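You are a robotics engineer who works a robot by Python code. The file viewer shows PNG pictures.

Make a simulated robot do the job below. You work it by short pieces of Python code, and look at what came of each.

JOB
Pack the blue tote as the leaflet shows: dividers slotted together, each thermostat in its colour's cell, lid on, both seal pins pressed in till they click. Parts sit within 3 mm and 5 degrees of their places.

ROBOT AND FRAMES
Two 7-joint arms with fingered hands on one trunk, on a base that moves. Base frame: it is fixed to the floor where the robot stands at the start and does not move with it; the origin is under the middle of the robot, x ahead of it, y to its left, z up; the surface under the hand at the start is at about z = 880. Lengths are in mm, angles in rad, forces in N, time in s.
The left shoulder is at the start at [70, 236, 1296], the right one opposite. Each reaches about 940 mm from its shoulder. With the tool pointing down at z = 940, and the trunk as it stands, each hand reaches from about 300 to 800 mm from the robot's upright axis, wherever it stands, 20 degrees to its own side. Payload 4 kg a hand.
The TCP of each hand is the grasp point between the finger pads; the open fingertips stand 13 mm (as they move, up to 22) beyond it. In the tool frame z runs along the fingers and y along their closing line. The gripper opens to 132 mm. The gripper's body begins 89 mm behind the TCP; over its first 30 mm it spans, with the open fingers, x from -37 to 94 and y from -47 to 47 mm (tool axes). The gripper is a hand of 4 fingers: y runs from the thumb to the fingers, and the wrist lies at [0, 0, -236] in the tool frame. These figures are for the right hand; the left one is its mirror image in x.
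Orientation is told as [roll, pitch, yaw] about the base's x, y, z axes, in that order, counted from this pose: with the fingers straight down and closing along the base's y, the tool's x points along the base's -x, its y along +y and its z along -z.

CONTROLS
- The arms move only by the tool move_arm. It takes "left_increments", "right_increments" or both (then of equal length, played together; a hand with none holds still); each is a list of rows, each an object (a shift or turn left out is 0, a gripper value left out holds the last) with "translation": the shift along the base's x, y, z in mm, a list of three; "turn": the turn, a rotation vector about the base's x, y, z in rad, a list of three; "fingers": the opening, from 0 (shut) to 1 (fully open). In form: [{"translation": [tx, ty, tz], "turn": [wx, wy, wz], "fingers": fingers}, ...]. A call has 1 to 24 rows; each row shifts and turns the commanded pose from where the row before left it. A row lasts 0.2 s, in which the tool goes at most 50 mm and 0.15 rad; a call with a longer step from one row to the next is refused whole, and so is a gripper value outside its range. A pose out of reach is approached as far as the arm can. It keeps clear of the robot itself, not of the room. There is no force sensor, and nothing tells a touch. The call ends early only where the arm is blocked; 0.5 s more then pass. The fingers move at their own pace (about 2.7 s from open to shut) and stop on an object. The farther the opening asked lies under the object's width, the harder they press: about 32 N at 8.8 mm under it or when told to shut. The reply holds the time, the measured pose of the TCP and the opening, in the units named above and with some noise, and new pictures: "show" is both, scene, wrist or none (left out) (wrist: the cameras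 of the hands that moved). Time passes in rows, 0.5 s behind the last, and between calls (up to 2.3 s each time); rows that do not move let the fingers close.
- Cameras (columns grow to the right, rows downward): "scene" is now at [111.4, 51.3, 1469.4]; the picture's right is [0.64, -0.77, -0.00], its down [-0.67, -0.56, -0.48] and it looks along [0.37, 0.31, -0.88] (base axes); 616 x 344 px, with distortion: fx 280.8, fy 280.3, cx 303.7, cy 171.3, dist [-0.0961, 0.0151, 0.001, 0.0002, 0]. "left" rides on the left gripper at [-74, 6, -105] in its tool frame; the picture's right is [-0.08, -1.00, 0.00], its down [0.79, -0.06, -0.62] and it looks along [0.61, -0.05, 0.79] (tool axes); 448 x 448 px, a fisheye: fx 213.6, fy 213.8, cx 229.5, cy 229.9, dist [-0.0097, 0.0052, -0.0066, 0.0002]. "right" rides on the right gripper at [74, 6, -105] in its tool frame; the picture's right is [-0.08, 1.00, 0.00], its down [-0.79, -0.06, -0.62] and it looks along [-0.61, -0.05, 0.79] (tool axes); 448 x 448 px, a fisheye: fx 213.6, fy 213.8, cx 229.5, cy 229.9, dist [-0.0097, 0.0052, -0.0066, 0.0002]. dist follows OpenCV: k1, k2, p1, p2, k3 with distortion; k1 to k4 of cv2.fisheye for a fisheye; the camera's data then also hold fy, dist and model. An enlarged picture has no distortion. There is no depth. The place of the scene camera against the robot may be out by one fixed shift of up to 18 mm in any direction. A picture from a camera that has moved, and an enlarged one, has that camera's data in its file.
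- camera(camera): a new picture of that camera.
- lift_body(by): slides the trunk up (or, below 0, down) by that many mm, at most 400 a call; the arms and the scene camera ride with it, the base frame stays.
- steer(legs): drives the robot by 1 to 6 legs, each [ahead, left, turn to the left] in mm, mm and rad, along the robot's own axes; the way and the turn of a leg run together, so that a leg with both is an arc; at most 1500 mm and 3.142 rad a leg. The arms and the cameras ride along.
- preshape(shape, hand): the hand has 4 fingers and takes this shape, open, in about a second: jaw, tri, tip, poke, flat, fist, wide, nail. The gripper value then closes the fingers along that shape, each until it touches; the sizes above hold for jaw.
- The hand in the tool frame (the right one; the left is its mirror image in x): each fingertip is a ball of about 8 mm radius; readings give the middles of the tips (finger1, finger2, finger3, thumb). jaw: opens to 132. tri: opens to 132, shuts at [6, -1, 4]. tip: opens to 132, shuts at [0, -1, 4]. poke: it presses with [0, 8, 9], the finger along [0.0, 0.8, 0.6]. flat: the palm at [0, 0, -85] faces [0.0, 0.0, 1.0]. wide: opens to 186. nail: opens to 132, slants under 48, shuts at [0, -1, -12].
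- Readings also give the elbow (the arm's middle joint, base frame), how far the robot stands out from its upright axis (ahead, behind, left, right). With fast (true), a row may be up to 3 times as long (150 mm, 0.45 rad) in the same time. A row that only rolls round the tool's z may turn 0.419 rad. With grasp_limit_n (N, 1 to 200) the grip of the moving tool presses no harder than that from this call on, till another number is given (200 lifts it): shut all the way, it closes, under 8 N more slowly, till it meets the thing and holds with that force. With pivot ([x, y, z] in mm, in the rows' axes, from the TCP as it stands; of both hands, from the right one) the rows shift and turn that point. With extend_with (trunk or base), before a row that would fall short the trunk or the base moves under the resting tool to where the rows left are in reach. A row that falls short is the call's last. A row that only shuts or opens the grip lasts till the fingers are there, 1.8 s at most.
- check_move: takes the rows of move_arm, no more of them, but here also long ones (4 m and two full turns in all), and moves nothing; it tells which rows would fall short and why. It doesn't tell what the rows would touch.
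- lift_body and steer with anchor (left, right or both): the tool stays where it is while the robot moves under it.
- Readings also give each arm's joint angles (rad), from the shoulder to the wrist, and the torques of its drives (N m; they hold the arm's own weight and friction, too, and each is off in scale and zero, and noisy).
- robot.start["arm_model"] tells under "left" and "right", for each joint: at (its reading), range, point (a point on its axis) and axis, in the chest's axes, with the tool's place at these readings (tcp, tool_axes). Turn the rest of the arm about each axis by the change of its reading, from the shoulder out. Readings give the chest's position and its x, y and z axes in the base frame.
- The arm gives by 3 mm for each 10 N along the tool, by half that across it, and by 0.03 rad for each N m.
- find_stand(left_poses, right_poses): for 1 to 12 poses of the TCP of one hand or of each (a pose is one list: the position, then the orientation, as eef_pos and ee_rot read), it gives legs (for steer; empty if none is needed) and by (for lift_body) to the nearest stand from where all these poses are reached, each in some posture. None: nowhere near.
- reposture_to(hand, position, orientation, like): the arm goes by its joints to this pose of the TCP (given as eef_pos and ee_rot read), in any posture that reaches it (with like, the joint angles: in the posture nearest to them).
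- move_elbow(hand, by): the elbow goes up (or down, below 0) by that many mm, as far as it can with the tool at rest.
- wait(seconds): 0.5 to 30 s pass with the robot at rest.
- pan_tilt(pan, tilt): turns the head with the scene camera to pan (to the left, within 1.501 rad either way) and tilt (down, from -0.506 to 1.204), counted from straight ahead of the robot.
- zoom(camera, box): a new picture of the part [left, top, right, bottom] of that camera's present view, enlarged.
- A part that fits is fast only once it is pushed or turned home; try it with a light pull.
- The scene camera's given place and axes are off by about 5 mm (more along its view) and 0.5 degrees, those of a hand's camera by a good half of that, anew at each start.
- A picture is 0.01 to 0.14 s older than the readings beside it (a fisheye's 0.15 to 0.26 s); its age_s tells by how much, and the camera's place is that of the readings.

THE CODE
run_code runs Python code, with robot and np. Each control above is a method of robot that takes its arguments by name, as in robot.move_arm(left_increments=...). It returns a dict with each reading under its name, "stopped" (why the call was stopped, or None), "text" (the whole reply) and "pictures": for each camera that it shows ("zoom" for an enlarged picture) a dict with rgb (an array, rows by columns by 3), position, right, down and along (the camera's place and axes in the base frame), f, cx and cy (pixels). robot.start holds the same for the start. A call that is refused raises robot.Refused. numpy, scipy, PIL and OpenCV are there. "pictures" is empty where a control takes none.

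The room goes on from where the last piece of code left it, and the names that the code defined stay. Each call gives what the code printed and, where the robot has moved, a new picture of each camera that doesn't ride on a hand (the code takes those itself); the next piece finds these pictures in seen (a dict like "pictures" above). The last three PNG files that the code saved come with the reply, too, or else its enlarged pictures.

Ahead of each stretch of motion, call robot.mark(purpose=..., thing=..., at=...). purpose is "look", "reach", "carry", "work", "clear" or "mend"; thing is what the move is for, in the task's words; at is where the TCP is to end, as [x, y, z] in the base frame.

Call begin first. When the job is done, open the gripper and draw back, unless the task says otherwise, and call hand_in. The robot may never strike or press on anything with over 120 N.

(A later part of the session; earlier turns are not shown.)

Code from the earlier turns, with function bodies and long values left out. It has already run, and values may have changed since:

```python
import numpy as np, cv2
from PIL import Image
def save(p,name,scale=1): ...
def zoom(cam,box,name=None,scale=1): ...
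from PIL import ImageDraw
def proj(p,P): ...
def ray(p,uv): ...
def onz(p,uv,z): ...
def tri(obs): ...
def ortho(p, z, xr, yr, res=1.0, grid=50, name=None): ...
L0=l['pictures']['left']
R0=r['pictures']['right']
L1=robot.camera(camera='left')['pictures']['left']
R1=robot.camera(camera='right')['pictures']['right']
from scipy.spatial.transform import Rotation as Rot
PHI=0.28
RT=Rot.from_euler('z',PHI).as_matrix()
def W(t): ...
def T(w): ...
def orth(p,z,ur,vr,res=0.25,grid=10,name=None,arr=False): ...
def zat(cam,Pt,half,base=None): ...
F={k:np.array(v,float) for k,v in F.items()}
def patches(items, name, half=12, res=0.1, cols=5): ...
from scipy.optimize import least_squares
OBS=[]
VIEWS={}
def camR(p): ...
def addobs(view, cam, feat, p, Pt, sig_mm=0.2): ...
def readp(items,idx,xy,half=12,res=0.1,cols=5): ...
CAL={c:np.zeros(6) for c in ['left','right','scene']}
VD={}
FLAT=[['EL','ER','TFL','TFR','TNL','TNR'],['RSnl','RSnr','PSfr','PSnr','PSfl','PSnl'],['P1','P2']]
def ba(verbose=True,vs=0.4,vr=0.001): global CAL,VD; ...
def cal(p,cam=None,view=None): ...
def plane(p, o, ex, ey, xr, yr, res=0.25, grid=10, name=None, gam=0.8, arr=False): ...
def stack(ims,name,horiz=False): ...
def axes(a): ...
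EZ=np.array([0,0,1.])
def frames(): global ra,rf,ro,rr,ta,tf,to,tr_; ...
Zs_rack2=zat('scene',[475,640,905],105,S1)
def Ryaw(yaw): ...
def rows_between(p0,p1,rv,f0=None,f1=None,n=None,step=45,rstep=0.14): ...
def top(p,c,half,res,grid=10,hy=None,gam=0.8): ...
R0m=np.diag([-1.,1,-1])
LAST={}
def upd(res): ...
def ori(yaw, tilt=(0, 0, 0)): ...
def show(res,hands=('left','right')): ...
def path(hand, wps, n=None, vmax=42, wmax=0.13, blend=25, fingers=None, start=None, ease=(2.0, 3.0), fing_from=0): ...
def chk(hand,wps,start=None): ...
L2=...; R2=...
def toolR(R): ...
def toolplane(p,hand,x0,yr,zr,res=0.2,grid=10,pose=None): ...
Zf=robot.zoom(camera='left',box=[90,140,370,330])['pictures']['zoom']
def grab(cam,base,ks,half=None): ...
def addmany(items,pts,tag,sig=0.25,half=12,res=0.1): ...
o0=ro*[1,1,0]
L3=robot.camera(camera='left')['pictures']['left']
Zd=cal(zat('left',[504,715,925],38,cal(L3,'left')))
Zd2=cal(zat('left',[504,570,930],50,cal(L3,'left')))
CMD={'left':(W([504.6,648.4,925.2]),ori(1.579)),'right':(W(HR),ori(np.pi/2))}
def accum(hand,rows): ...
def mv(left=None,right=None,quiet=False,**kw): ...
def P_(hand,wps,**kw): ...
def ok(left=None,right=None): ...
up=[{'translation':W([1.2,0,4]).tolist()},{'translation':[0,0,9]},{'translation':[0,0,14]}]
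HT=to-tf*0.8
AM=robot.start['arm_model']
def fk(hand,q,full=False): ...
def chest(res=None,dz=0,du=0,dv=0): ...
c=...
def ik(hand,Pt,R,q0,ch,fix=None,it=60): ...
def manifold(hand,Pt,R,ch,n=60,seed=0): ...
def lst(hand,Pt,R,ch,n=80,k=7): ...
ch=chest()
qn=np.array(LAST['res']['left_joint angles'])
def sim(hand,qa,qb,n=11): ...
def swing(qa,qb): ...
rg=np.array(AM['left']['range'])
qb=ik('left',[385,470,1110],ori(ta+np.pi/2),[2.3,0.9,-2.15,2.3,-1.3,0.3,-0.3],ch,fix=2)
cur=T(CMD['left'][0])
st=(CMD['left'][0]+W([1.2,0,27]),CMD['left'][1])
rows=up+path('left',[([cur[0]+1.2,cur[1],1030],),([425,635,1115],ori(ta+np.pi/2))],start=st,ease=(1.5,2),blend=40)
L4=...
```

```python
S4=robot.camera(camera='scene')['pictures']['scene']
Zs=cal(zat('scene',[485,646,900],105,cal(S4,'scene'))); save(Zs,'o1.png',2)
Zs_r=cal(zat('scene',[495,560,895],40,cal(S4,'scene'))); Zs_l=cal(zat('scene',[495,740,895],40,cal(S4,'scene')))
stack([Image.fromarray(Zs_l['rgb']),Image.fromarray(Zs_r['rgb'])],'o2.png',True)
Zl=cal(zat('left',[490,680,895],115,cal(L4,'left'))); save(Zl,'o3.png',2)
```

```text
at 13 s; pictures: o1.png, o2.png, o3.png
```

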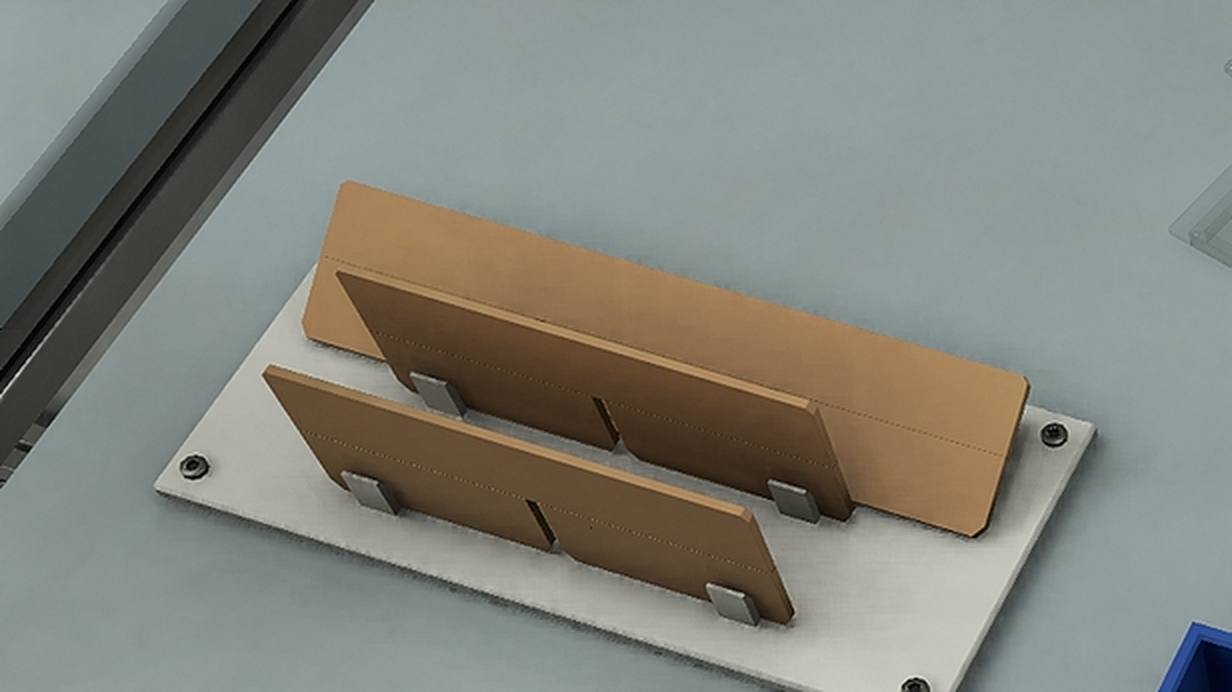

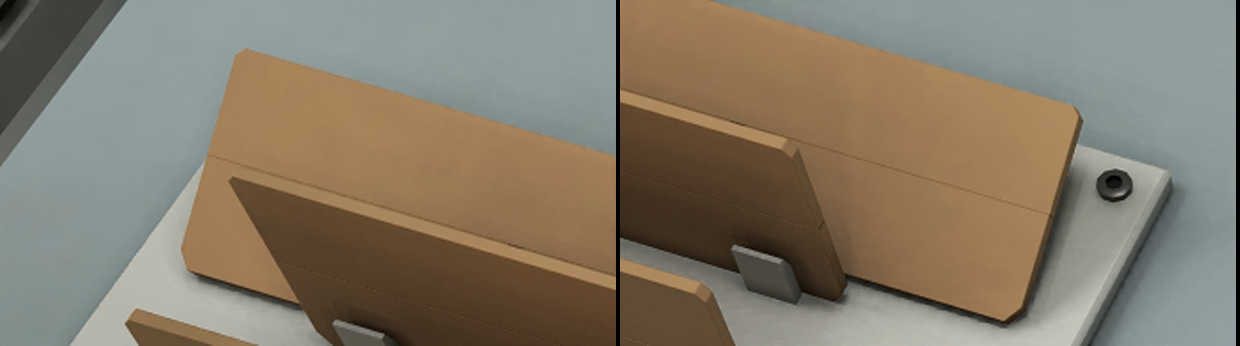

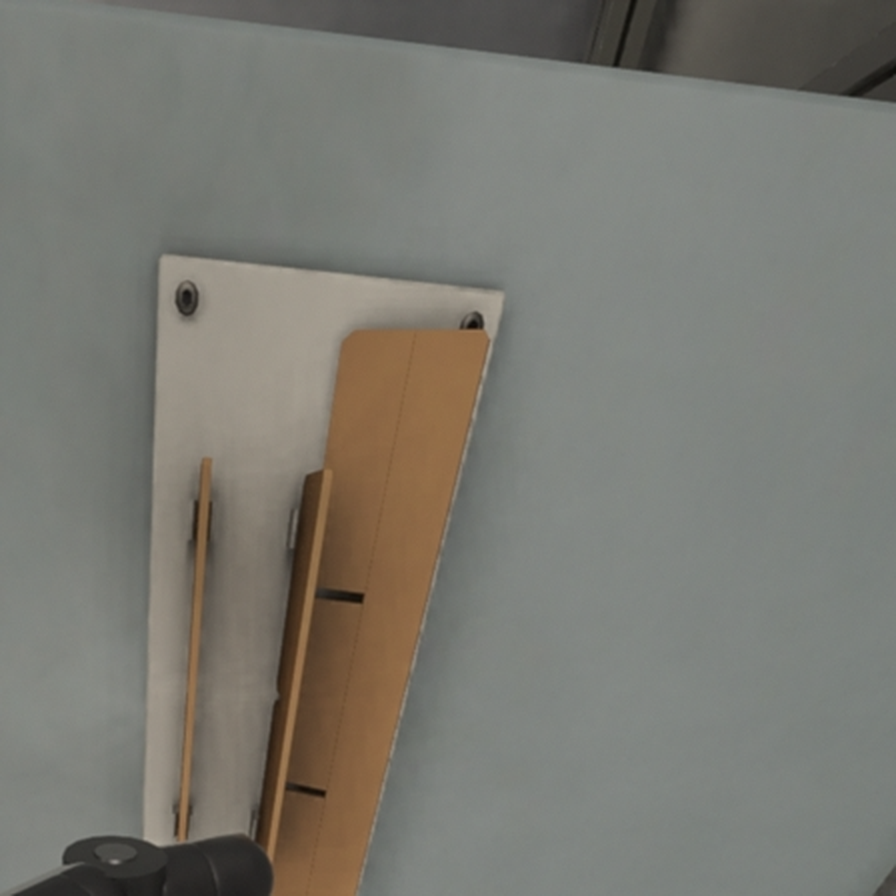

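```python
def RK(Pw):
    d=T(Pw)-o0; return np.array([d@rf,d@rr,d[2]]).round(1)
Zl2=cal(zat('left',[490,550,895],60,cal(L4,'left')))
Zl3=cal(zat('left',[490,750,895],40,cal(L4,'left')))
stack([Image.fromarray(Zl3['rgb']).resize((616,616)),Image.fromarray(Zl2['rgb']).resize((616,616))],'o1.png',True)
for nm,a,b in [('far-left',(345/2,181/2),(484/2,330/2)),('near-left',(304/2,330/2),(352/2,330/2))]:
    X,e=tri([(Zs,a),(Zl,b)]); print(nm,RK(X),e)
```

```text
far-left [  99.5 -115.7  905.8] [0.93 0.93]
near-left [  58.9 -116.4  883.4] [0.33 0.33]
at 13 s; pictures: o1.png
```

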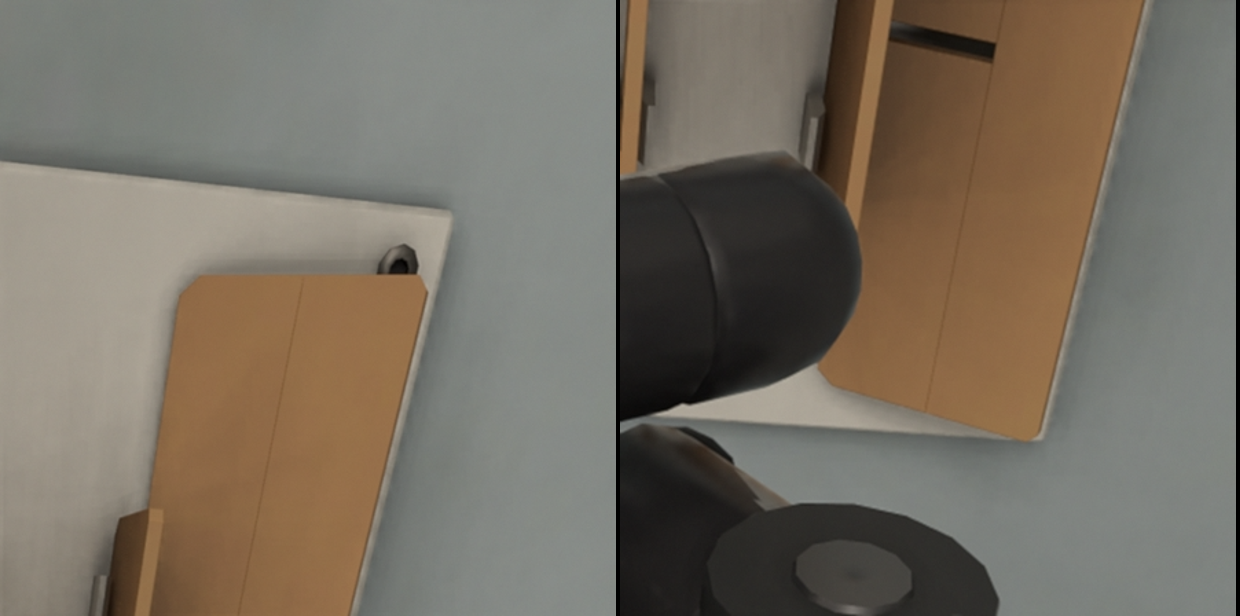

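```python
def balls(p,pose,tips,r=8,name=None,scale=2,col=(0,255,0,255)):
    pos,R=pose; M=toolR(R)
    I=Image.fromarray(np.clip(255*(p['rgb']/255.)**0.6,0,255).astype(np.uint8)); I=I.resize((int(I.width*scale),int(I.height*scale)),Image.LANCZOS); d=ImageDraw.Draw(I,'RGBA')
    for t in tips:
        Pw=pos+M@np.array(t); a=Pw-p['position']; a/=np.linalg.norm(a); e1=np.cross(a,[1,0.3,0]); e1/=np.linalg.norm(e1); e2=np.cross(a,e1)
        th=np.linspace(0,2*np.pi,40); uv=(proj(p,Pw+r*(np.cos(th)[:,None]*e1+np.sin(th)[:,None]*e2))+0.5)*scale
        d.line([tuple(q) for q in uv],fill=col)
    if name: I.save(name)
    return I
poseL2=(W([503.9,647,986.8]),ori(1.587)*Rot.identity())
Rr,pp=VIEWS['left2'][1:]
def pose_from_cam(p,hand):
    Rc,pc=p['raw'] if 'raw' in p else (camR(p),p['position'])
    s=-1 if hand=='left' else 1
    if hand=='left': A=np.array([[-0.0769,-0.9971,0],[0.7838,-0.06,-0.6181],[0.6163,-0.0482,0.786]]).T; o=np.array([-74.3,6,-105.])
    M=Rc@np.linalg.inv(A); u,_,vt=np.linalg.svd(M); M=u@vt
    return pc-M@o,Rot.from_matrix(M@R0m)
Mx=toolR(LAST['left'][1]); print(Mx.T@(L4['position']-LAST['left'][0]),(Mx.T@camR(L4)).round(4))
a=balls(cal(Zf),poseL2,[[-23.0,20.1,5.0],[0.2,20.3,5.4],[23.1,20.0,5.1],[-0.1,-21.8,3.1]],scale=2.5); a.save('o1.png')
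Zf4=robot.zoom(camera='left',box=[170,150,290,270])['pictures']['zoom']; Zf4['cam']='left'
balls(cal(Zf4),LAST['left'],LAST['res']['left_fingertips'],name='o2.png')
ZfR=robot.zoom(camera='right',box=[320,150,390,260])['pictures']['zoom']; ZfR['cam']='right'
ZfR2=robot.zoom(camera='right',box=[100,195,165,260])['pictures']['zoom']; ZfR2['cam']='right'
stack([balls(cal(q),LAST['right'],LAST['res']['right_fingertips'],scale=1.3) for q in (ZfR2,ZfR)],'o3.png',True)
```

```text
[ -74.64855438    3.91028445 -105.10396284] [[-0.0768  0.784   0.616 ]
 [-0.997  -0.0604 -0.0474]
 [ 0.     -0.6179  0.7863]]
at 13 s; pictures: o1.png, o2.png, o3.png
```

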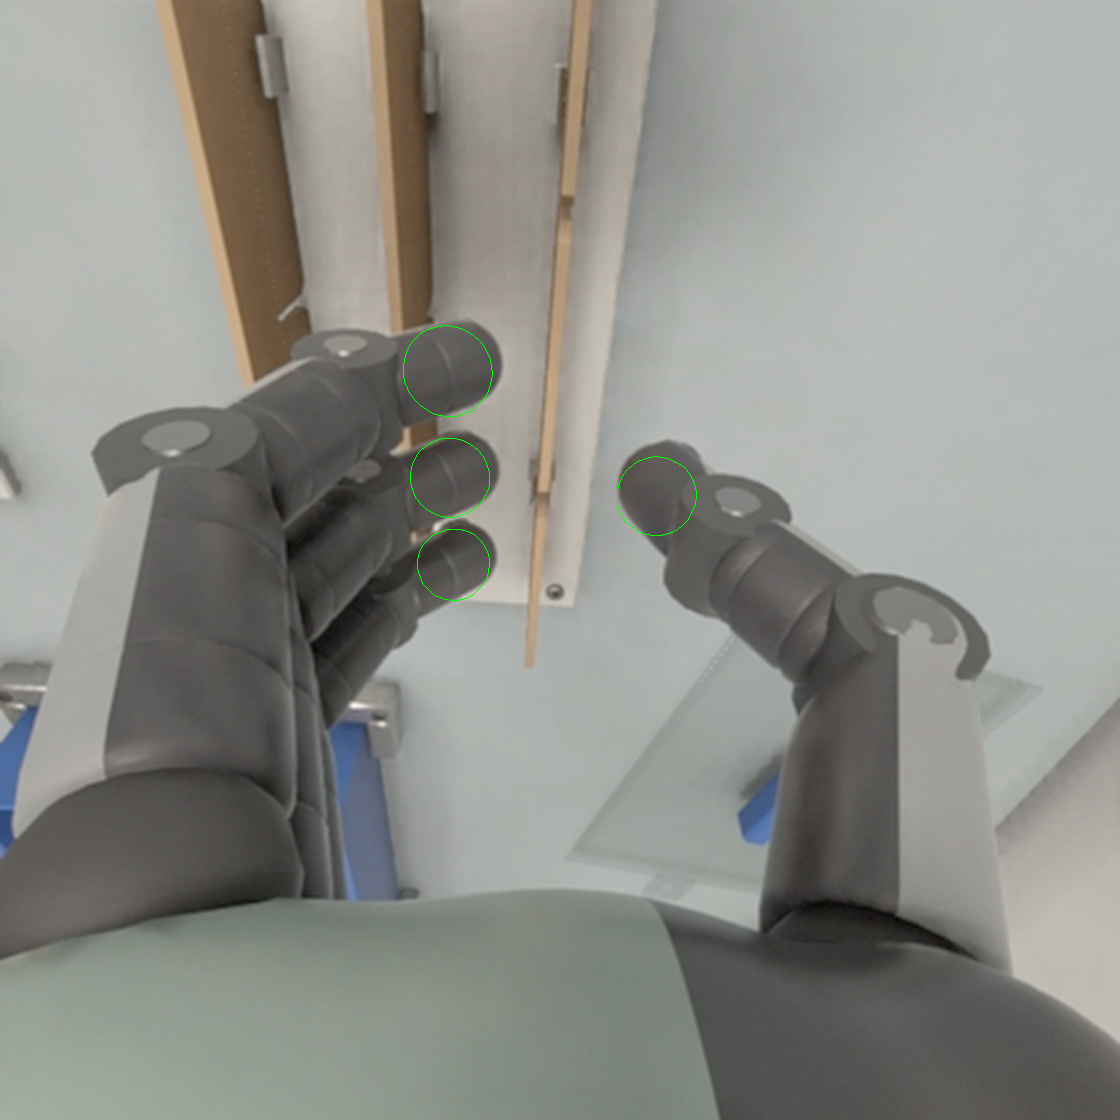

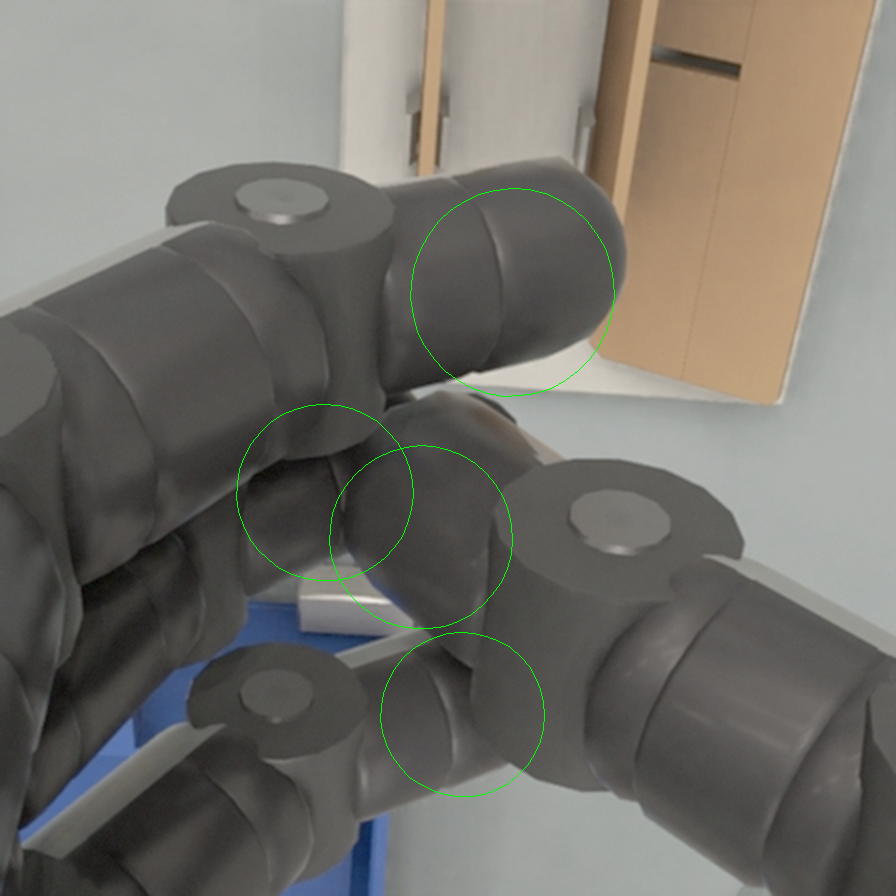

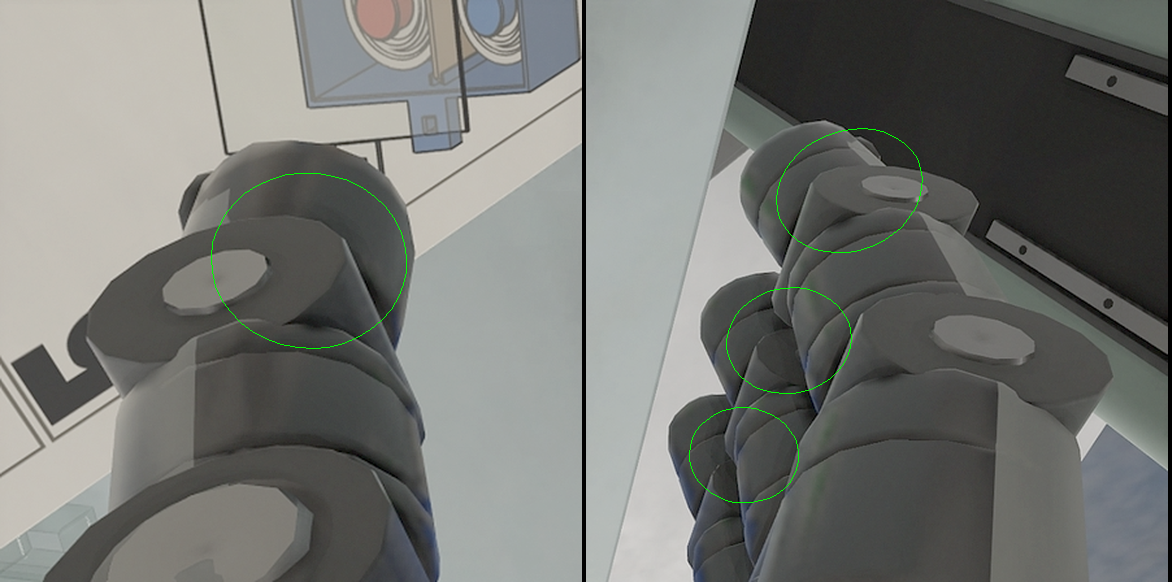

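```python
recs=[('L0',L0,[333.0,417.6,1214.0],Rot.from_euler('xyz',[-0.001,0.002,0.001])),('L1',L1,[135.8,679.6,1215.0],Rot.from_euler('xyz',[-0.001,0.001,0.279])),
('L2',L2,W([503.9,647,986.8]),Rot.from_euler('z',PHI)*Rot.from_euler('xyz',[0,0.001,1.587])),('L3',L3,W([501,647.4,925.4]),Rot.from_euler('z',PHI)*Rot.from_euler('xyz',[0.005,0.003,1.578])),('L4',L4,)+LAST['left'],
('R0',R0,[403.8,73.2,1200.0],Rot.from_euler('xyz',[-0.001,0,0.001])),('R1',R1,[298.1,368.2,1200.6],Rot.from_euler('xyz',[-0.004,0.001,0.28])),('R2',R2,W([344.5,73.9,1041.1]),Rot.from_euler('z',PHI)*Rot.from_euler('xyz',[0,0.002,1.574]))]
for nm,p,pos,R in recs:
    M=toolR(R); print(nm,(M.T@(p['position']-pos)).round(1),(M.T@camR(p)).T.ravel().round(4))
for i in range(3):
    q=robot.camera(camera='left'); print(q['pictures']['left']['position'],q['pictures']['left']['along'],q['pictures']['left']['age_s'])
print(L4['position'],L4['along'])
```

```text
L0 [ -75.1    6.8 -107.7] [-0.0759 -0.9971  0.      0.7851 -0.0598 -0.6165  0.6147 -0.0468  0.7873]
L1 [ -74.6    6.6 -104.3] [-0.0787 -0.9969 -0.0015  0.7846 -0.061  -0.617   0.615  -0.0497  0.787 ]
L2 [ -74.1    4.1 -106.6] [-0.0773 -0.997  -0.0009  0.7859 -0.0604 -0.6153  0.6135 -0.0483  0.7883]
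L3 [ -74.6    2.8 -105.7] [-0.0784 -0.9969 -0.0011  0.7858 -0.0611 -0.6154  0.6135 -0.0491  0.7882]
L4 [ -74.6    3.9 -105.1] [-0.0768 -0.997   0.      0.784  -0.0604 -0.6179  0.616  -0.0474  0.7863]
R0 [  72.3    6.7 -106.9] [-0.079   0.9969  0.0004 -0.7844 -0.062  -0.6171 -0.6151 -0.049   0.7869]
R1 [  72.8    5.8 -108.1] [-0.0782  0.9969 -0.0016 -0.7845 -0.0625 -0.617  -0.6152 -0.047   0.7869]
R2 [  74.1    5.5 -105.6] [-0.0772  0.997   0.0001 -0.784  -0.0607 -0.6177 -0.6159 -0.0477  0.7864]
[ 207.9  796.9 1220.6] [ 0.2265 -0.5749 -0.7862] 0.188
[ 207.9  796.9 1220.6] [ 0.2265 -0.5749 -0.7862] 0.188
[ 207.9  796.9 1220.6] [ 0.2265 -0.5749 -0.7862] 0.188
[ 207.9  796.9 1220.6] [ 0.2265 -0.5749 -0.7862]
at 13 s; pictures: none, as the robot has not moved
```

```python
def pose_from_cam(p,hand):
    Rc,pc=p['raw'] if 'raw' in p else (camR(p),p['position'])
    if hand=='left': A=np.array([[-0.0777,-0.997,0],[0.7849,-0.0612,-0.6165],[0.6147,-0.0479,0.7873]]).T; o=np.array([-74.2,5.8,-105.])
    else: A=np.array([[-0.0777,0.997,0],[-0.7849,-0.0612,-0.6165],[-0.6147,-0.0479,0.7873]]).T; o=np.array([74.2,5.8,-105.])
    M=Rc@np.linalg.inv(A); u,_,vt=np.linalg.svd(M); M=u@vt
    return pc-M@o,Rot.from_matrix(M@R0m)
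TRUE={}
def look(hand,pr=True):
    p=robot.camera(camera=hand)['pictures'][hand]; TRUE[hand]=pose_from_cam(p,hand)
    if pr: print(hand,'by camera',T(TRUE[hand][0]).round(1),(Rot.from_euler('z',-PHI)*TRUE[hand][1]).as_euler('xyz').round(4),'- cmd',T(TRUE[hand][0]-CMD[hand][0]).round(1),T((TRUE[hand][1]*CMD[hand][1].inv()).as_rotvec()).round(4))
    return cal(p,hand)
for nm,p in [('L1',L1),('L2',L2),('L3',L3),('L4',L4)]: print(nm,T(pose_from_cam(p,'left')[0]).round(1))
c4=look('left'); look('right')
itB=grab('left',L4,['RSnl','PSfl','PSnl','PSfr','PSnr','P1','P2'])
itB.append(('l3 RSfl',cal(Zd),F['RSfl'].copy())); itB.append(('l3 RSfr',cal(Zd2),F['RSfr'].copy()))
patches(itB,'p.png')
a=balls(cal(Zf),pose_from_cam(Zf,'left'),[[-23.0,20.1,5.0],[0.,20.1,5.0],[23.,20.1,5.0],[0,-21.8,3.1]],scale=2.5); a.crop((300,250,850,650)).resize((1100,800)).save('o1.png')
```

```text
L1 [ 318.7  616.1 1214.3]
L2 [505.6 647.1 988.3]
L3 [504.2 648.  926. ]
L4 [ 427.2  634.1 1115.7]
left by camera [ 427.2  634.1 1115.7] [-0.0011  0.0016  1.5871] - cmd [ 2.2 -0.9  0.7] [-0.0016 -0.0011  0.0043]
right by camera [ 345.5   74.9 1040.9] [0.0018 0.002  1.5735] - cmd [ 0.5 -0.1  0.9] [-0.002   0.0018  0.0027]
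at 13 s; pictures: p.png, o1.png
```

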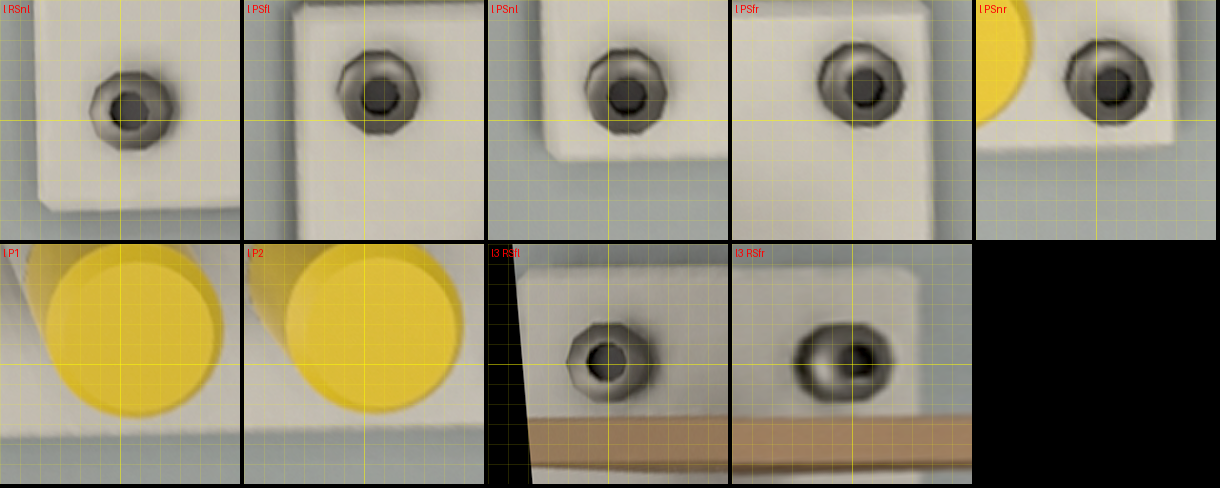

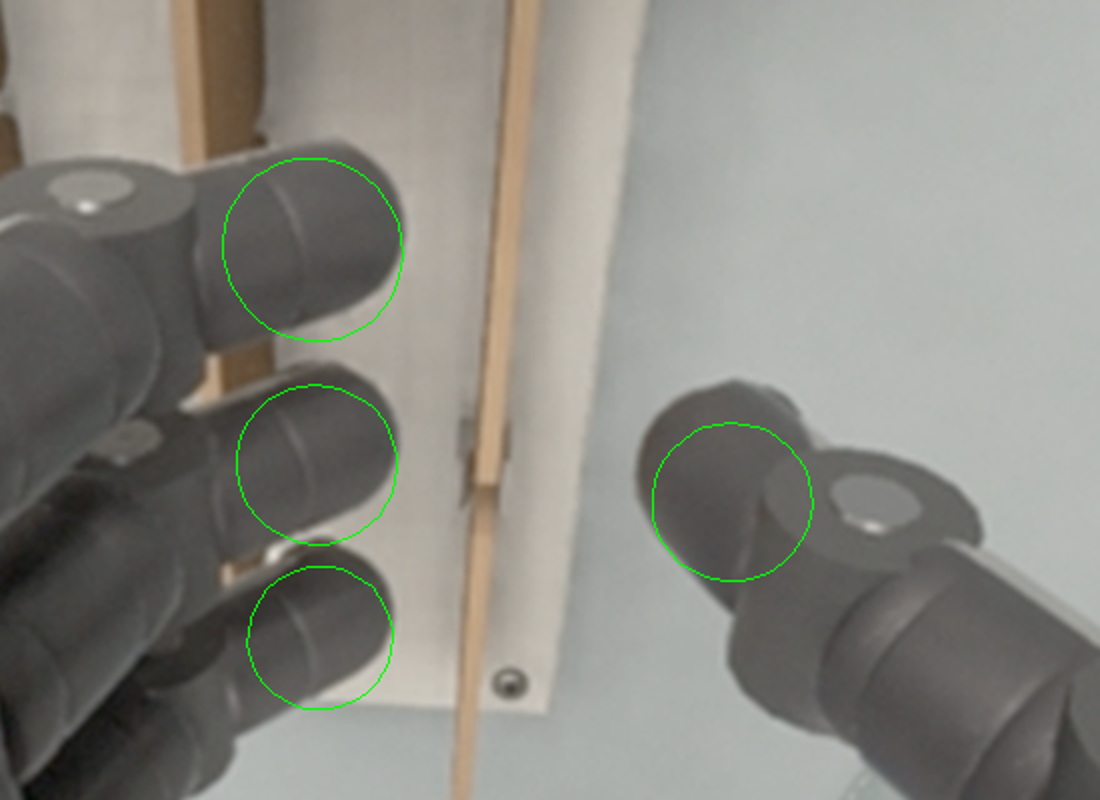

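```python
addmany(itB[:7],[(130,111),(380,96),(627,96),(864,89),(1112,88),(139,337),(381,332)],'4')
addobs('left3','left','RSfl',itB[7][1],readp(itB,7,(607,362)),0.25); addobs('left3','left','RSfr',itB[8][1],readp(itB,8,(856,361)),0.25)
MA={'left':(np.array([[-0.0777,-0.997,0],[0.7849,-0.0612,-0.6165],[0.6147,-0.0479,0.7873]]).T,np.array([-74.2,5.8,-105.])),
    'right':(np.array([[-0.0777,0.997,0],[-0.7849,-0.0612,-0.6165],[-0.6147,-0.0479,0.7873]]).T,np.array([74.2,5.8,-105.]))}
TIPOBS=[]
def addtip(hand,p,uv,tip,sig=0.7):
    TIPOBS.append((hand,camR(p).T@ray(p,uv),np.array(tip,float),sig))
for xy,t in [((314,231),[-23,20.1,5.0]),((317,447),[0,20.1,5.0]),((319,620),[23,20.1,5.0]),((728,478),[0,-21.8,3.3])]:
    addtip('left',cal(Zf),((xy[0]/2+300)/2.5-0.5,(xy[1]/2+250)/2.5-0.5),t)
def ba(verbose=True,vs=1.0,vr=0.0015,only=None):
    global CAL,VD
    fk_=sorted({o[2] for o in OBS}); vk=list(VIEWS); ck=['left','right','scene']
    x0=np.concatenate([np.concatenate([CAL[c] for c in ck]),np.concatenate([VD.get(v,np.zeros(6)) for v in vk]),np.concatenate([F[k] for k in fk_])])
    def unpack(x):
        return {c:x[6*i:6*i+6] for i,c in enumerate(ck)},{v:x[18+6*i:24+6*i] for i,v in enumerate(vk)},{k:x[18+6*len(vk)+3*i:21+6*len(vk)+3*i] for i,k in enumerate(fk_)}
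    def res(x,det=False):
        C,Vd,Fe=unpack(x); r=[]; PS={}; RC={c:Rot.from_rotvec(C[c][3:]/1000).as_matrix() for c in ck}
        for v in vk:
            cam,R,p=VIEWS[v]
            PS[v]=(Rot.from_rotvec(Vd[v][3:]/1000).as_matrix()@R@RC[cam],p+R@C[cam][:3]+Vd[v][:3])
        dd=[]
        for v,cam,k,d,sg in OBS:
            R,p=PS[v]; q=R.T@(RT@Fe[k]-p); n=np.linalg.norm(q); e=q/n-d; r.append(e/sg); dd.append((v,k,round(float(np.linalg.norm(e)*n),2)))
        for h,d,t,sg in TIPOBS:
            A,o=MA[h]; q=(A@RC[h]).T@(t-o-A@C[h][:3]); n=np.linalg.norm(q); e=(q/n-d)*n; r.append(e/sg); dd.append(('tip',h,round(float(np.linalg.norm(e)),2)))
        if det: return dd
        for c in ck: r.append(C[c]/(np.array([2.5,2.5,3,4,4,4.]) if c!='scene' else np.array([10,10,10,7,7,7.])))
        for v in vk:
            s=2 if v.endswith('t0') else 1
            r.append(Vd[v]/(s*np.array([vs]*3+[vr*1000]*3)))
        for g in FLAT:
            g=[k for k in g if k in Fe]
            if len(g)>1:
                zz=np.array([Fe[k][2] for k in g]); r.append((zz-zz.mean())/0.1)
        for k in fk_: r.append((Fe[k]-F[k])/100)
        return np.concatenate(r)
    s=least_squares(res,x0,loss='soft_l1',f_scale=2)
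    CAL,VD,Fe=unpack(s.x)
    for k in fk_: F[k]=Fe[k].copy()
    cov=np.linalg.inv(s.jac.T@s.jac); sd=np.sqrt(np.diag(cov)); Cs,_,Fs=unpack(sd)
    if verbose:
        for c in ck: print(c,CAL[c].round(2),'+-',Cs[c].round(1))
        for k in (only or fk_): print(k,F[k].round(1),Fs[k].round(1))
        dd=res(s.x,True); print('worst',sorted(dd,key=lambda t:-t[2])[:7],'rms',np.sqrt(np.mean([t[2]**2 for t in dd])).round(2))
        print({v:VD[v].round(1).tolist() for v in vk})
    frames()
ba(only=['RSnl','RSfr','EL','ER','P1','P2'])
o0=ro*[1,1,0]
def locate(view,hand):
    cam,R,p=VIEWS[view]; vd=VD[view]
    return pose_from_cam({'raw':(Rot.from_rotvec(vd[3:]/1000).as_matrix()@R,p+vd[:3])},hand)
for v in ['left1','left2','left3','left4']: print(v,T(locate(v,'left')[0]).round(1))
```

```text
left [ 0.62  3.12 -2.04  4.88 -2.95  0.43] +- [0.4 0.5 1.2 2.1 1.7 1.9]
right [-7.05  1.12 -0.85  3.04  4.98  1.14] +- [1.  1.1 1.3 1.5 1.8 1.7]
scene [-13.97   3.3    4.68  -5.57   6.21  -2.32] +- [2.  2.1 1.9 2.9 2.9 2.2]
RSnl [413.4 765.7 886.6] [0.7 0.8 1.2]
RSfr [516.4 526.3 886.6] [0.7 0.9 1.2]
EL [347.  449.5 944.7] [0.6 0.6 1.2]
ER [350.  179.6 944.7] [0.8 0.8 1.2]
P1 [274.8 639.  913.6] [0.7 0.7 1.2]
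P2 [275.4 588.9 913.6] [0.7 0.7 1.2]
worst [('left0', 'TNL', 0.85), ('left0', 'TFL', 0.55), ('tip', 'left', 0.51), ('left0', 'PSfr', 0.5), ('right0', 'TNR', 0.41), ('left0', 'TNR', 0.38), ('left0', 'PSnr', 0.37)] rms 0.21
{'left1': [0.8, -0.1, 0.6, 0.5, -0.5, 0.7], 'right1': [-0.0, -0.3, -0.7, -0.4, 0.5, 0.7], 'scene1': [-0.1, 0.2, -0.0, -0.2, 0.0, 0.1], 'left0': [-0.1, -1.5, -1.0, 0.4, -0.3, 2.3], 'right0': [-0.7, 0.2, 0.3, 1.0, 0.3, 1.1], 'left2': [0.2, -0.3, -0.7, 0.5, -0.7, 0.9], 'right2': [0.3, 0.4, 0.8, 0.2, 0.7, -0.7], 'scene2': [0.0, -0.1, -0.1, -0.2, -0.0, -0.1], 'left4': [-1.1, 0.6, 0.7, -0.2, 0.6, -5.4], 'left3': [0.0, -0.1, -0.4, 0.1, 0.0, 0.2]}
rack 0.0113 [414.7 645.5 886.6] tote 0.0111 [348.5 314.6 944.7]
left1 [ 319.5  615.8 1214.8]
left2 [505.9 646.8 987.5]
left3 [504.2 647.9 925.6]
left4 [ 425.8  635.  1116.4]
at 13 s; pictures: none, as the robot has not moved
```

```python
cs=cal(Zs,view='scene2'); cl=cal(Zl,view='left4'); cl3=cal(Zl3,view='left4'); cl2=cal(Zl2,view='left4'); csl=cal(Zs_l,view='scene2'); csr=cal(Zs_r,view='scene2')
k=448/616
for nm,a,b in [('far-left a',(csl,(236,56)),(cl3,(417*k,275*k))),('far-left b',(csl,(247,48)),(cl3,(427*k,292*k))),('mid-left',(csl,(209,155)),(cl3,(303*k,275*k))),('near-left a',(csl,(182,251)),(cl3,(200*k,275*k))),('near-left b',(csl,(189,270)),(cl3,(180*k,295*k))),
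   ('mid-right',(csr,(1049-620,215)),(cl2,((926-620)*k,412*k))),('near-right',(csr,(1024-620,305)),(cl2,((832-620)*k,386*k))),('far-right',(csr,(1078-620,115)),(cl2,((1028-620)*k,441*k)))]:
    X,e=tri([a,b]); print(nm,RK(X),e)
cs0=cal(Zs_rack2,'scene','scene1')
stack([plane(cs0,o0+rf*5.3,rr,EZ,(30,90),(875,945),0.1,5),plane(cs0,o0+rf*8.7,rr,EZ,(30,90),(875,945),0.1,5)],'o1.png',True)
stack([plane(cl,o0+[0,0,900],rr,rf,(-80,-40),(-5,65),0.1,5),plane(cs0,o0+[0,0,900],rr,rf,(-80,-40),(-5,65),0.1,5)],'o2.png',True)
```

```text
far-left a [  98.4 -116.5  907.3] [0.63 0.63]
far-left b [ 100.7 -114.3  908.4] [0.41 0.41]
mid-left [  78.3 -116.4  897.5] [0.65 0.65]
near-left a [  58.9 -116.5  887.8] [0.48 0.48]
near-left b [  55.6 -113.5  886.4] [0.49 0.49]
mid-right [ 78.8 116.3 897.3] [0.11 0.11]
near-right [ 59.6 116.6 888.3] [0.44 0.44]
far-right [ 99.4 116.  907.3] [0.07 0.07]
at 13 s; pictures: o1.png, o2.png
```

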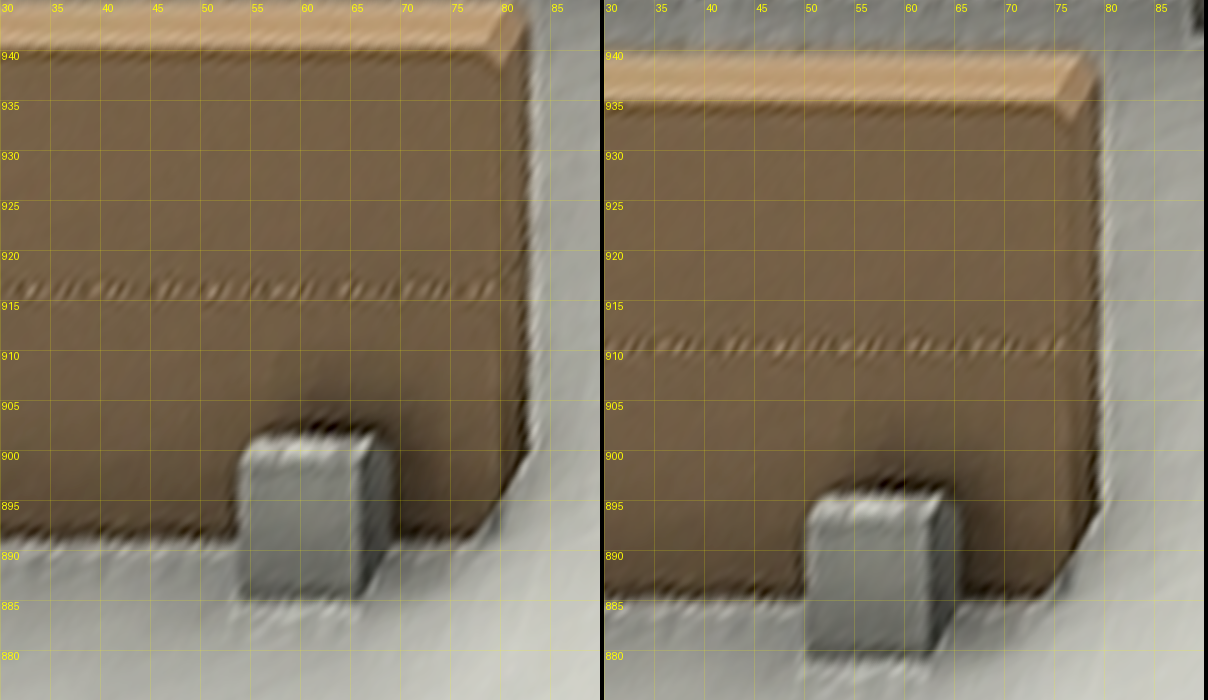

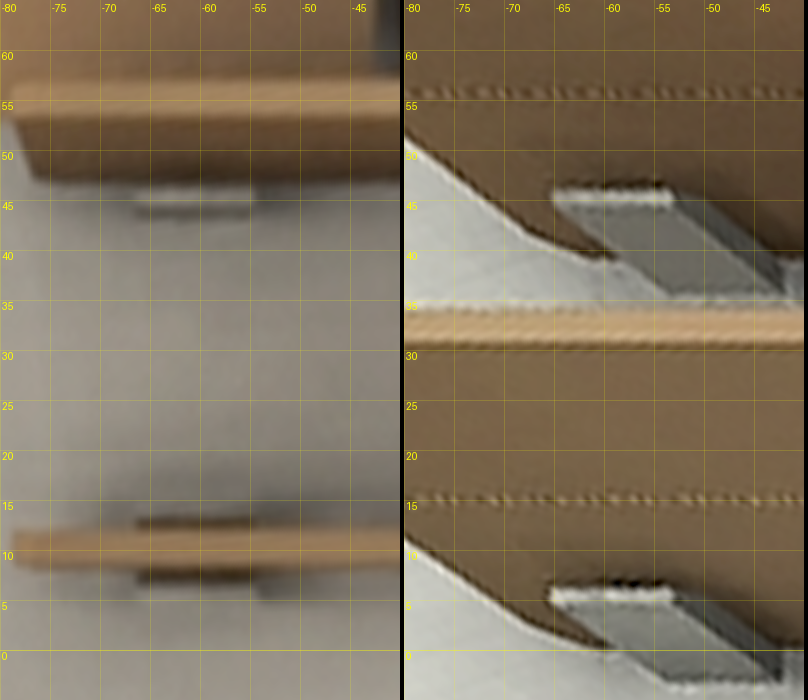

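```python
ch=chest(); qn=np.array(LAST['res']['left_joint angles'])
def RP(f,r,z): return o0+rf*f+rr*r+[0,0,z]
for Pt in [RP(145,0,1040),RP(175,0,909),RP(116,0,897)]:
    print(Pt.round(0)); lst('left',Pt,ori(np.pi/2),ch,n=70,k=4)
qb=ik('left',RP(145,0,1060),ori(ra+np.pi/2),[2.0,1.0,-2.1,1.4,-1.3,0.3,-1],ch,fix=2); print(qb.round(2)); sim('left',qn,qb)
```

```text
[ 560.  647. 1040.]
    0 [ 1.98  0.9  -2.1   1.32 -1.44  0.29 -1.2 ] mg 0.02 elb [ 278.  689. 1377.]
    0 [ 2.1  -0.03  2.26  1.45  0.96  0.6   0.15] mg 0.3 elb [ 365.  445. 1456.]
    1 [-1.    2.31  0.73  1.38 -1.26  0.44 -1.12] mg 0.15 elb [ 277.  676. 1413.]
    1 [-0.82  2.49  0.29  1.47 -0.85  0.64 -0.9 ] mg 0.08 elb [ 281.  636. 1468.]
    1 [-0.81  2.5   0.27  1.47 -0.83  0.65 -0.89] mg 0.07 elb [ 281.  634. 1470.]
    1 [-0.79  2.55  0.18  1.49 -0.72  0.68 -0.82] mg 0.02 elb [ 283.  622. 1480.]
[590. 648. 909.]
    0 [ 0.61  0.31  0.1   1.29  0.49 -1.98  2.42] mg 0.03 elb [ 269.  542. 1044.]
    0 [ 1.45  0.83 -1.6   1.   -1.42 -0.   -1.39] mg 0.04 elb [ 312.  667. 1265.]
    0 [ 1.54 -0.06  1.79  1.03  1.36  0.09  0.58] mg 0.1 elb [ 403.  442. 1279.]
    0 [1.76 0.02 2.24 1.18 1.   0.42 0.32] mg 0.32 elb [ 399.  463. 1343.]
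[531. 647. 897.]
    0 [ 1.44 -0.18  1.65  1.33  1.44 -0.1   0.42] mg 0.02 elb [ 399.  401. 1250.]
    0 [ 1.51  1.01 -1.76  1.37 -1.33  0.02 -1.21] mg 0.14 elb [ 264.  711. 1279.]
    0 [ 1.77  0.96 -2.2   1.42 -1.13  0.18 -1.1 ] mg 0.34 elb [ 275.  702. 1323.]
    0 [ 1.96  0.09  2.53  1.52  0.59  0.43 -0.07] mg 0.04 elb [ 383.  481. 1404.]
    1 [-1.14  2.33  0.49  1.49 -0.83  0.35 -0.92] mg 0.01 elb [ 294.  675. 1375.]
    1 [-1.11  2.37  0.41  1.5  -0.76  0.38 -0.88] mg 0.04 elb [ 298.  667. 1385.]
    1 [-1.11  2.38  0.39  1.5  -0.74  0.38 -0.87] mg 0.05 elb [ 299.  664. 1387.]
    1 [-1.04  2.55  0.09  1.54 -0.42  0.47 -0.68] mg 0.02 elb [ 320.  624. 1418.]
[ 2.02  0.89 -2.1   1.31 -1.48  0.31 -1.2 ]
0.0 [ 421.  633. 1118.] zaxis [ 0.  0. -1.] ends [ 419.  748. 1076.] [ 423.  518. 1076.] elb [ 144.  709. 1490.]
0.1 [ 405.  691. 1115.] zaxis [ 0.07 -0.07 -1.  ] ends [ 385.  801. 1064.] [ 431.  576. 1082.] elb [  96.  738. 1461.]
0.2 [ 390.  723. 1091.] zaxis [ 0.11 -0.16 -0.98] ends [ 358.  823. 1028.] [ 432.  610. 1071.] elb [  65.  759. 1419.]
0.3 [ 385.  729. 1054.] zaxis [ 0.14 -0.26 -0.96] ends [347. 819. 980.] [ 435.  617. 1048.] elb [  54.  774. 1371.]
0.4 [ 393.  713. 1016.] zaxis [ 0.14 -0.35 -0.92] ends [354. 794. 933.] [ 445.  602. 1020.] elb [  65.  780. 1325.]
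0.5 [413. 682. 984.] zaxis [ 0.11 -0.43 -0.9 ] ends [375. 759. 897.] [460. 570. 997.] elb [  93.  779. 1290.]
0.6 [439. 647. 966.] zaxis [ 0.06 -0.46 -0.89] ends [406. 724. 877.] [477. 532. 980.] elb [ 134.  772. 1271.]
0.7 [468. 619. 962.] zaxis [ 0.01 -0.43 -0.9 ] ends [443. 702. 875.] [495. 500. 972.] elb [ 180.  757. 1272.]
0.8 [499. 606. 973.] zaxis [-0.03 -0.34 -0.94] ends [482. 699. 895.] [513. 485. 973.] elb [ 224.  738. 1293.]
0.9 [ 530.  615. 1004.] zaxis [-0.04 -0.2  -0.98] ends [523. 720. 941.] [535. 494. 985.] elb [ 258.  714. 1333.]
1.0 [ 560.  647. 1060.] zaxis [ 0. -0. -1.] ends [ 558.  762. 1018.] [ 561.  532. 1018.] elb [ 277.  687. 1386.]
at 13 s; pictures: none, as the robot has not moved
```

```python
B=RP(75,0,1115)
best=None
for q3 in (-2.0,-2.2,-2.35):
    qb=ik('left',B,ori(ra+np.pi/2),[2.2,1.0,q3,1.6,-1.3,0.3,-1],ch,fix=2)
    zs=[T(ch[0]+ch[1]@fk('left',qn+(qb-qn)*s)[0])[2] for s in np.linspace(0,1,15)]
    print(qb.round(2),'margin',np.minimum(qb-rg[:,0],rg[:,1]-qb).min().round(2),'lowest',round(min(zs)))
for B in ([470,560,1110],[500,560,1090],[440,520,1110]):
  for q3 in (-2.0,-2.2,-2.35):
    qb=ik('left',B,ori(ra+np.pi/2),[2.2,1.0,q3,1.6,-1.3,0.3,-1],ch,fix=2)
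    zs=[T(ch[0]+ch[1]@fk('left',qn+(qb-qn)*s)[0])[2] for s in np.linspace(0,1,15)]
    print(B,qb.round(2),'margin',np.minimum(qb-rg[:,0],rg[:,1]-qb).min().round(2),'lowest',round(min(zs)))
```

```text
[ 2.16  1.08 -2.    1.59 -1.67  0.27 -1.12] margin -0.2 lowest 1022
[ 2.29  1.05 -2.2   1.62 -1.58  0.34 -1.1 ] margin -0.11 lowest 1015
[ 2.39  1.01 -2.35  1.63 -1.5   0.4  -1.08] margin -0.03 lowest 1009
[470, 560, 1110] [ 2.19  1.02 -2.    1.85 -1.59  0.33 -0.8 ] margin -0.13 lowest 1031
[470, 560, 1110] [ 2.33  0.98 -2.2   1.87 -1.48  0.38 -0.78] margin -0.02 lowest 1026
[470, 560, 1110] [ 2.43  0.94 -2.35  1.88 -1.39  0.43 -0.76] margin 0.08 lowest 1022
[500, 560, 1090] [ 2.11  0.96 -2.    1.74 -1.54  0.3  -0.85] margin -0.08 lowest 1011
[500, 560, 1090] [ 2.24  0.92 -2.2   1.76 -1.43  0.36 -0.82] margin 0.04 lowest 1007
[500, 560, 1090] [ 2.33  0.88 -2.35  1.78 -1.33  0.42 -0.79] margin 0.14 lowest 1003
[440, 520, 1110] [ 2.23  1.01 -2.    2.03 -1.55  0.36 -0.62] margin -0.09 lowest 1040
[440, 520, 1110] [ 2.37  0.97 -2.2   2.04 -1.44  0.4  -0.6 ] margin 0.03 lowest 1037
[440, 520, 1110] [ 2.48  0.92 -2.35  2.05 -1.34  0.44 -0.58] margin 0.13 lowest 1035
at 13 s; pictures: none, as the robot has not moved
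```

```python
B=np.array([490,595,1080.])
qb=ik('left',B,ori(ra+np.pi/2),[2.2,1.0,-2.3,1.6,-1.3,0.3,-1],ch,fix=2); print(qb.round(2))
print([round(T(ch[0]+ch[1]@fk('left',qn+(qb-qn)*s)[0])[2]) for s in np.linspace(0,1,11)])
robot.mark(purpose='mend',thing='long divider (fallen on the rack)',at=W(RP(145,0,909)).tolist())
try:
    res=upd(robot.reposture_to(hand='left',position=W(B).tolist(),orientation=[0,0,PHI+ra+np.pi/2],like=qb.tolist()))
    CMD['left']=(W(B),ori(ra+np.pi/2)); show(res,['left'])
    c5=look('left'); save(c5,'l.png',2)
except robot.Refused as e: print('refused',e)
```

```text
[ 2.3   0.98 -2.3   1.76 -1.4   0.35 -0.89]
[1118, 1114, 1091, 1060, 1030, 1009, 1000, 1002, 1014, 1038, 1080]
t 19.6 stopped None
left [ 490.   595.3 1080.2] [0.001 0.    1.583] open 0.0 q [ 2.3   0.99 -2.28  1.78 -1.43  0.35 -0.89] elb [ 227.  712. 1421.]
   tips [[-22.7, -1.0, 2.4], [0.1, 8.9, 7.2], [23.2, -2.1, 3.6], [-0.5, 0.1, 0.9]] tq [15.59, -8.75, 7.82, -3.38, -0.15, 0.1, 0.06]
base [-71.2, 181.0, 0.28] chest [-66.1, 188.2, 1294.4]
left by camera [ 490.4  595.6 1081.8] [ 0.0017 -0.0004  1.5793] - cmd [0.4 0.6 1.8] [ 0.0004  0.0018 -0.0028]
at 20 s; pictures: scene, l.png
```

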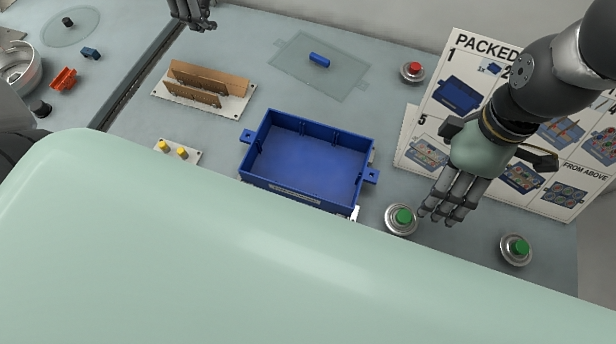

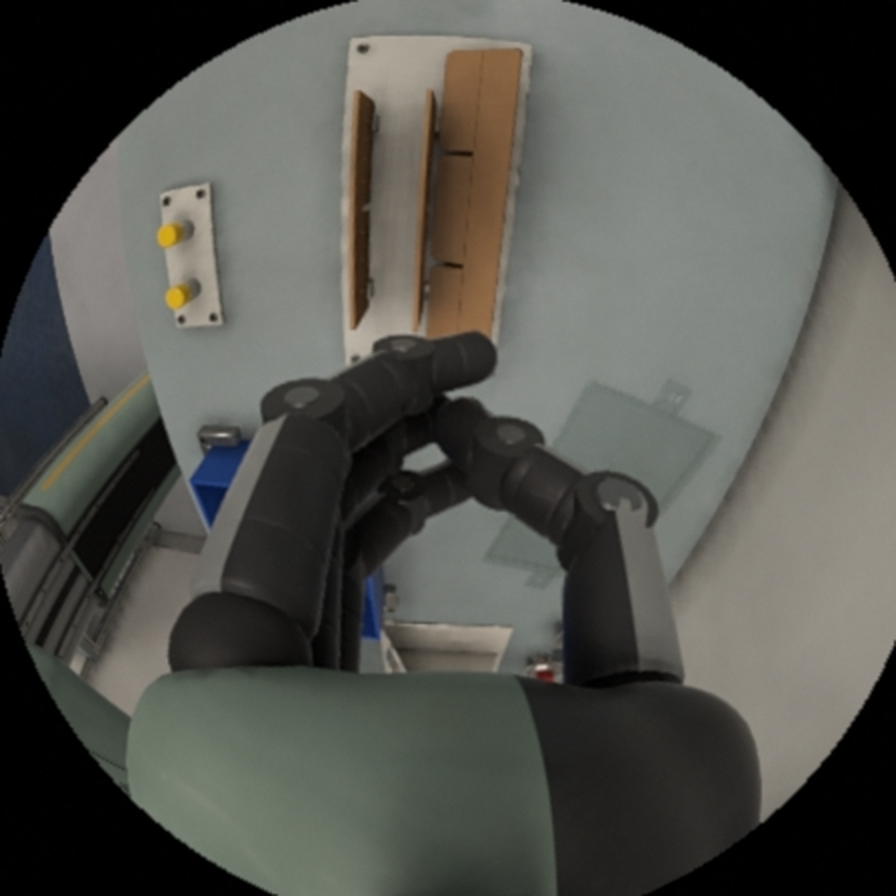

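```python
rows=P_('left',[(RP(140,-3,985),),(RP(145,0,925),)],vmax=22,fingers=1.0,blend=30)
print(len(rows))
if ok(rows):
    res=mv(rows); c5=look('left'); save(c5,'l.png',2)
    it=grab('left',c5,['RSnl','RSnr','RSfr','RSfl'])
    patches(it,'p.png')
    zs=cal(zat('scene',RP(90,0,925),80,cal(S4,'scene'))); save(zs,'o1.png',2)
```

```text
10
t 24.1 stopped None
left [561.2 647.1 924.4] [0.001 0.    1.583] open 131.7 q [ 1.83  0.89 -2.21  1.34 -1.18  0.26 -1.11] elb [ 290.  686. 1337.]
   tips [[-23.3, 74.2, 5.0], [-0.1, 74.1, 5.1], [22.8, 73.7, 4.8], [0.2, -76.5, 4.1]] tq [19.72, -3.53, 6.72, -2.8, -0.05, 0.12, 0.05]
base [-71.2, 181.0, 0.28] chest [-64.9, 188.7, 1292.2]
   err [ 1.5 -0.1 -0.6] [-0.      0.001   0.0009]
left by camera [561.8 647.4 925.9] [0.0025 0.0006 1.5814] - cmd [2.1 0.2 0.9] [-0.0006  0.0025 -0.0007]
at 24 s; pictures: scene, l.png, p.png, o1.png
```

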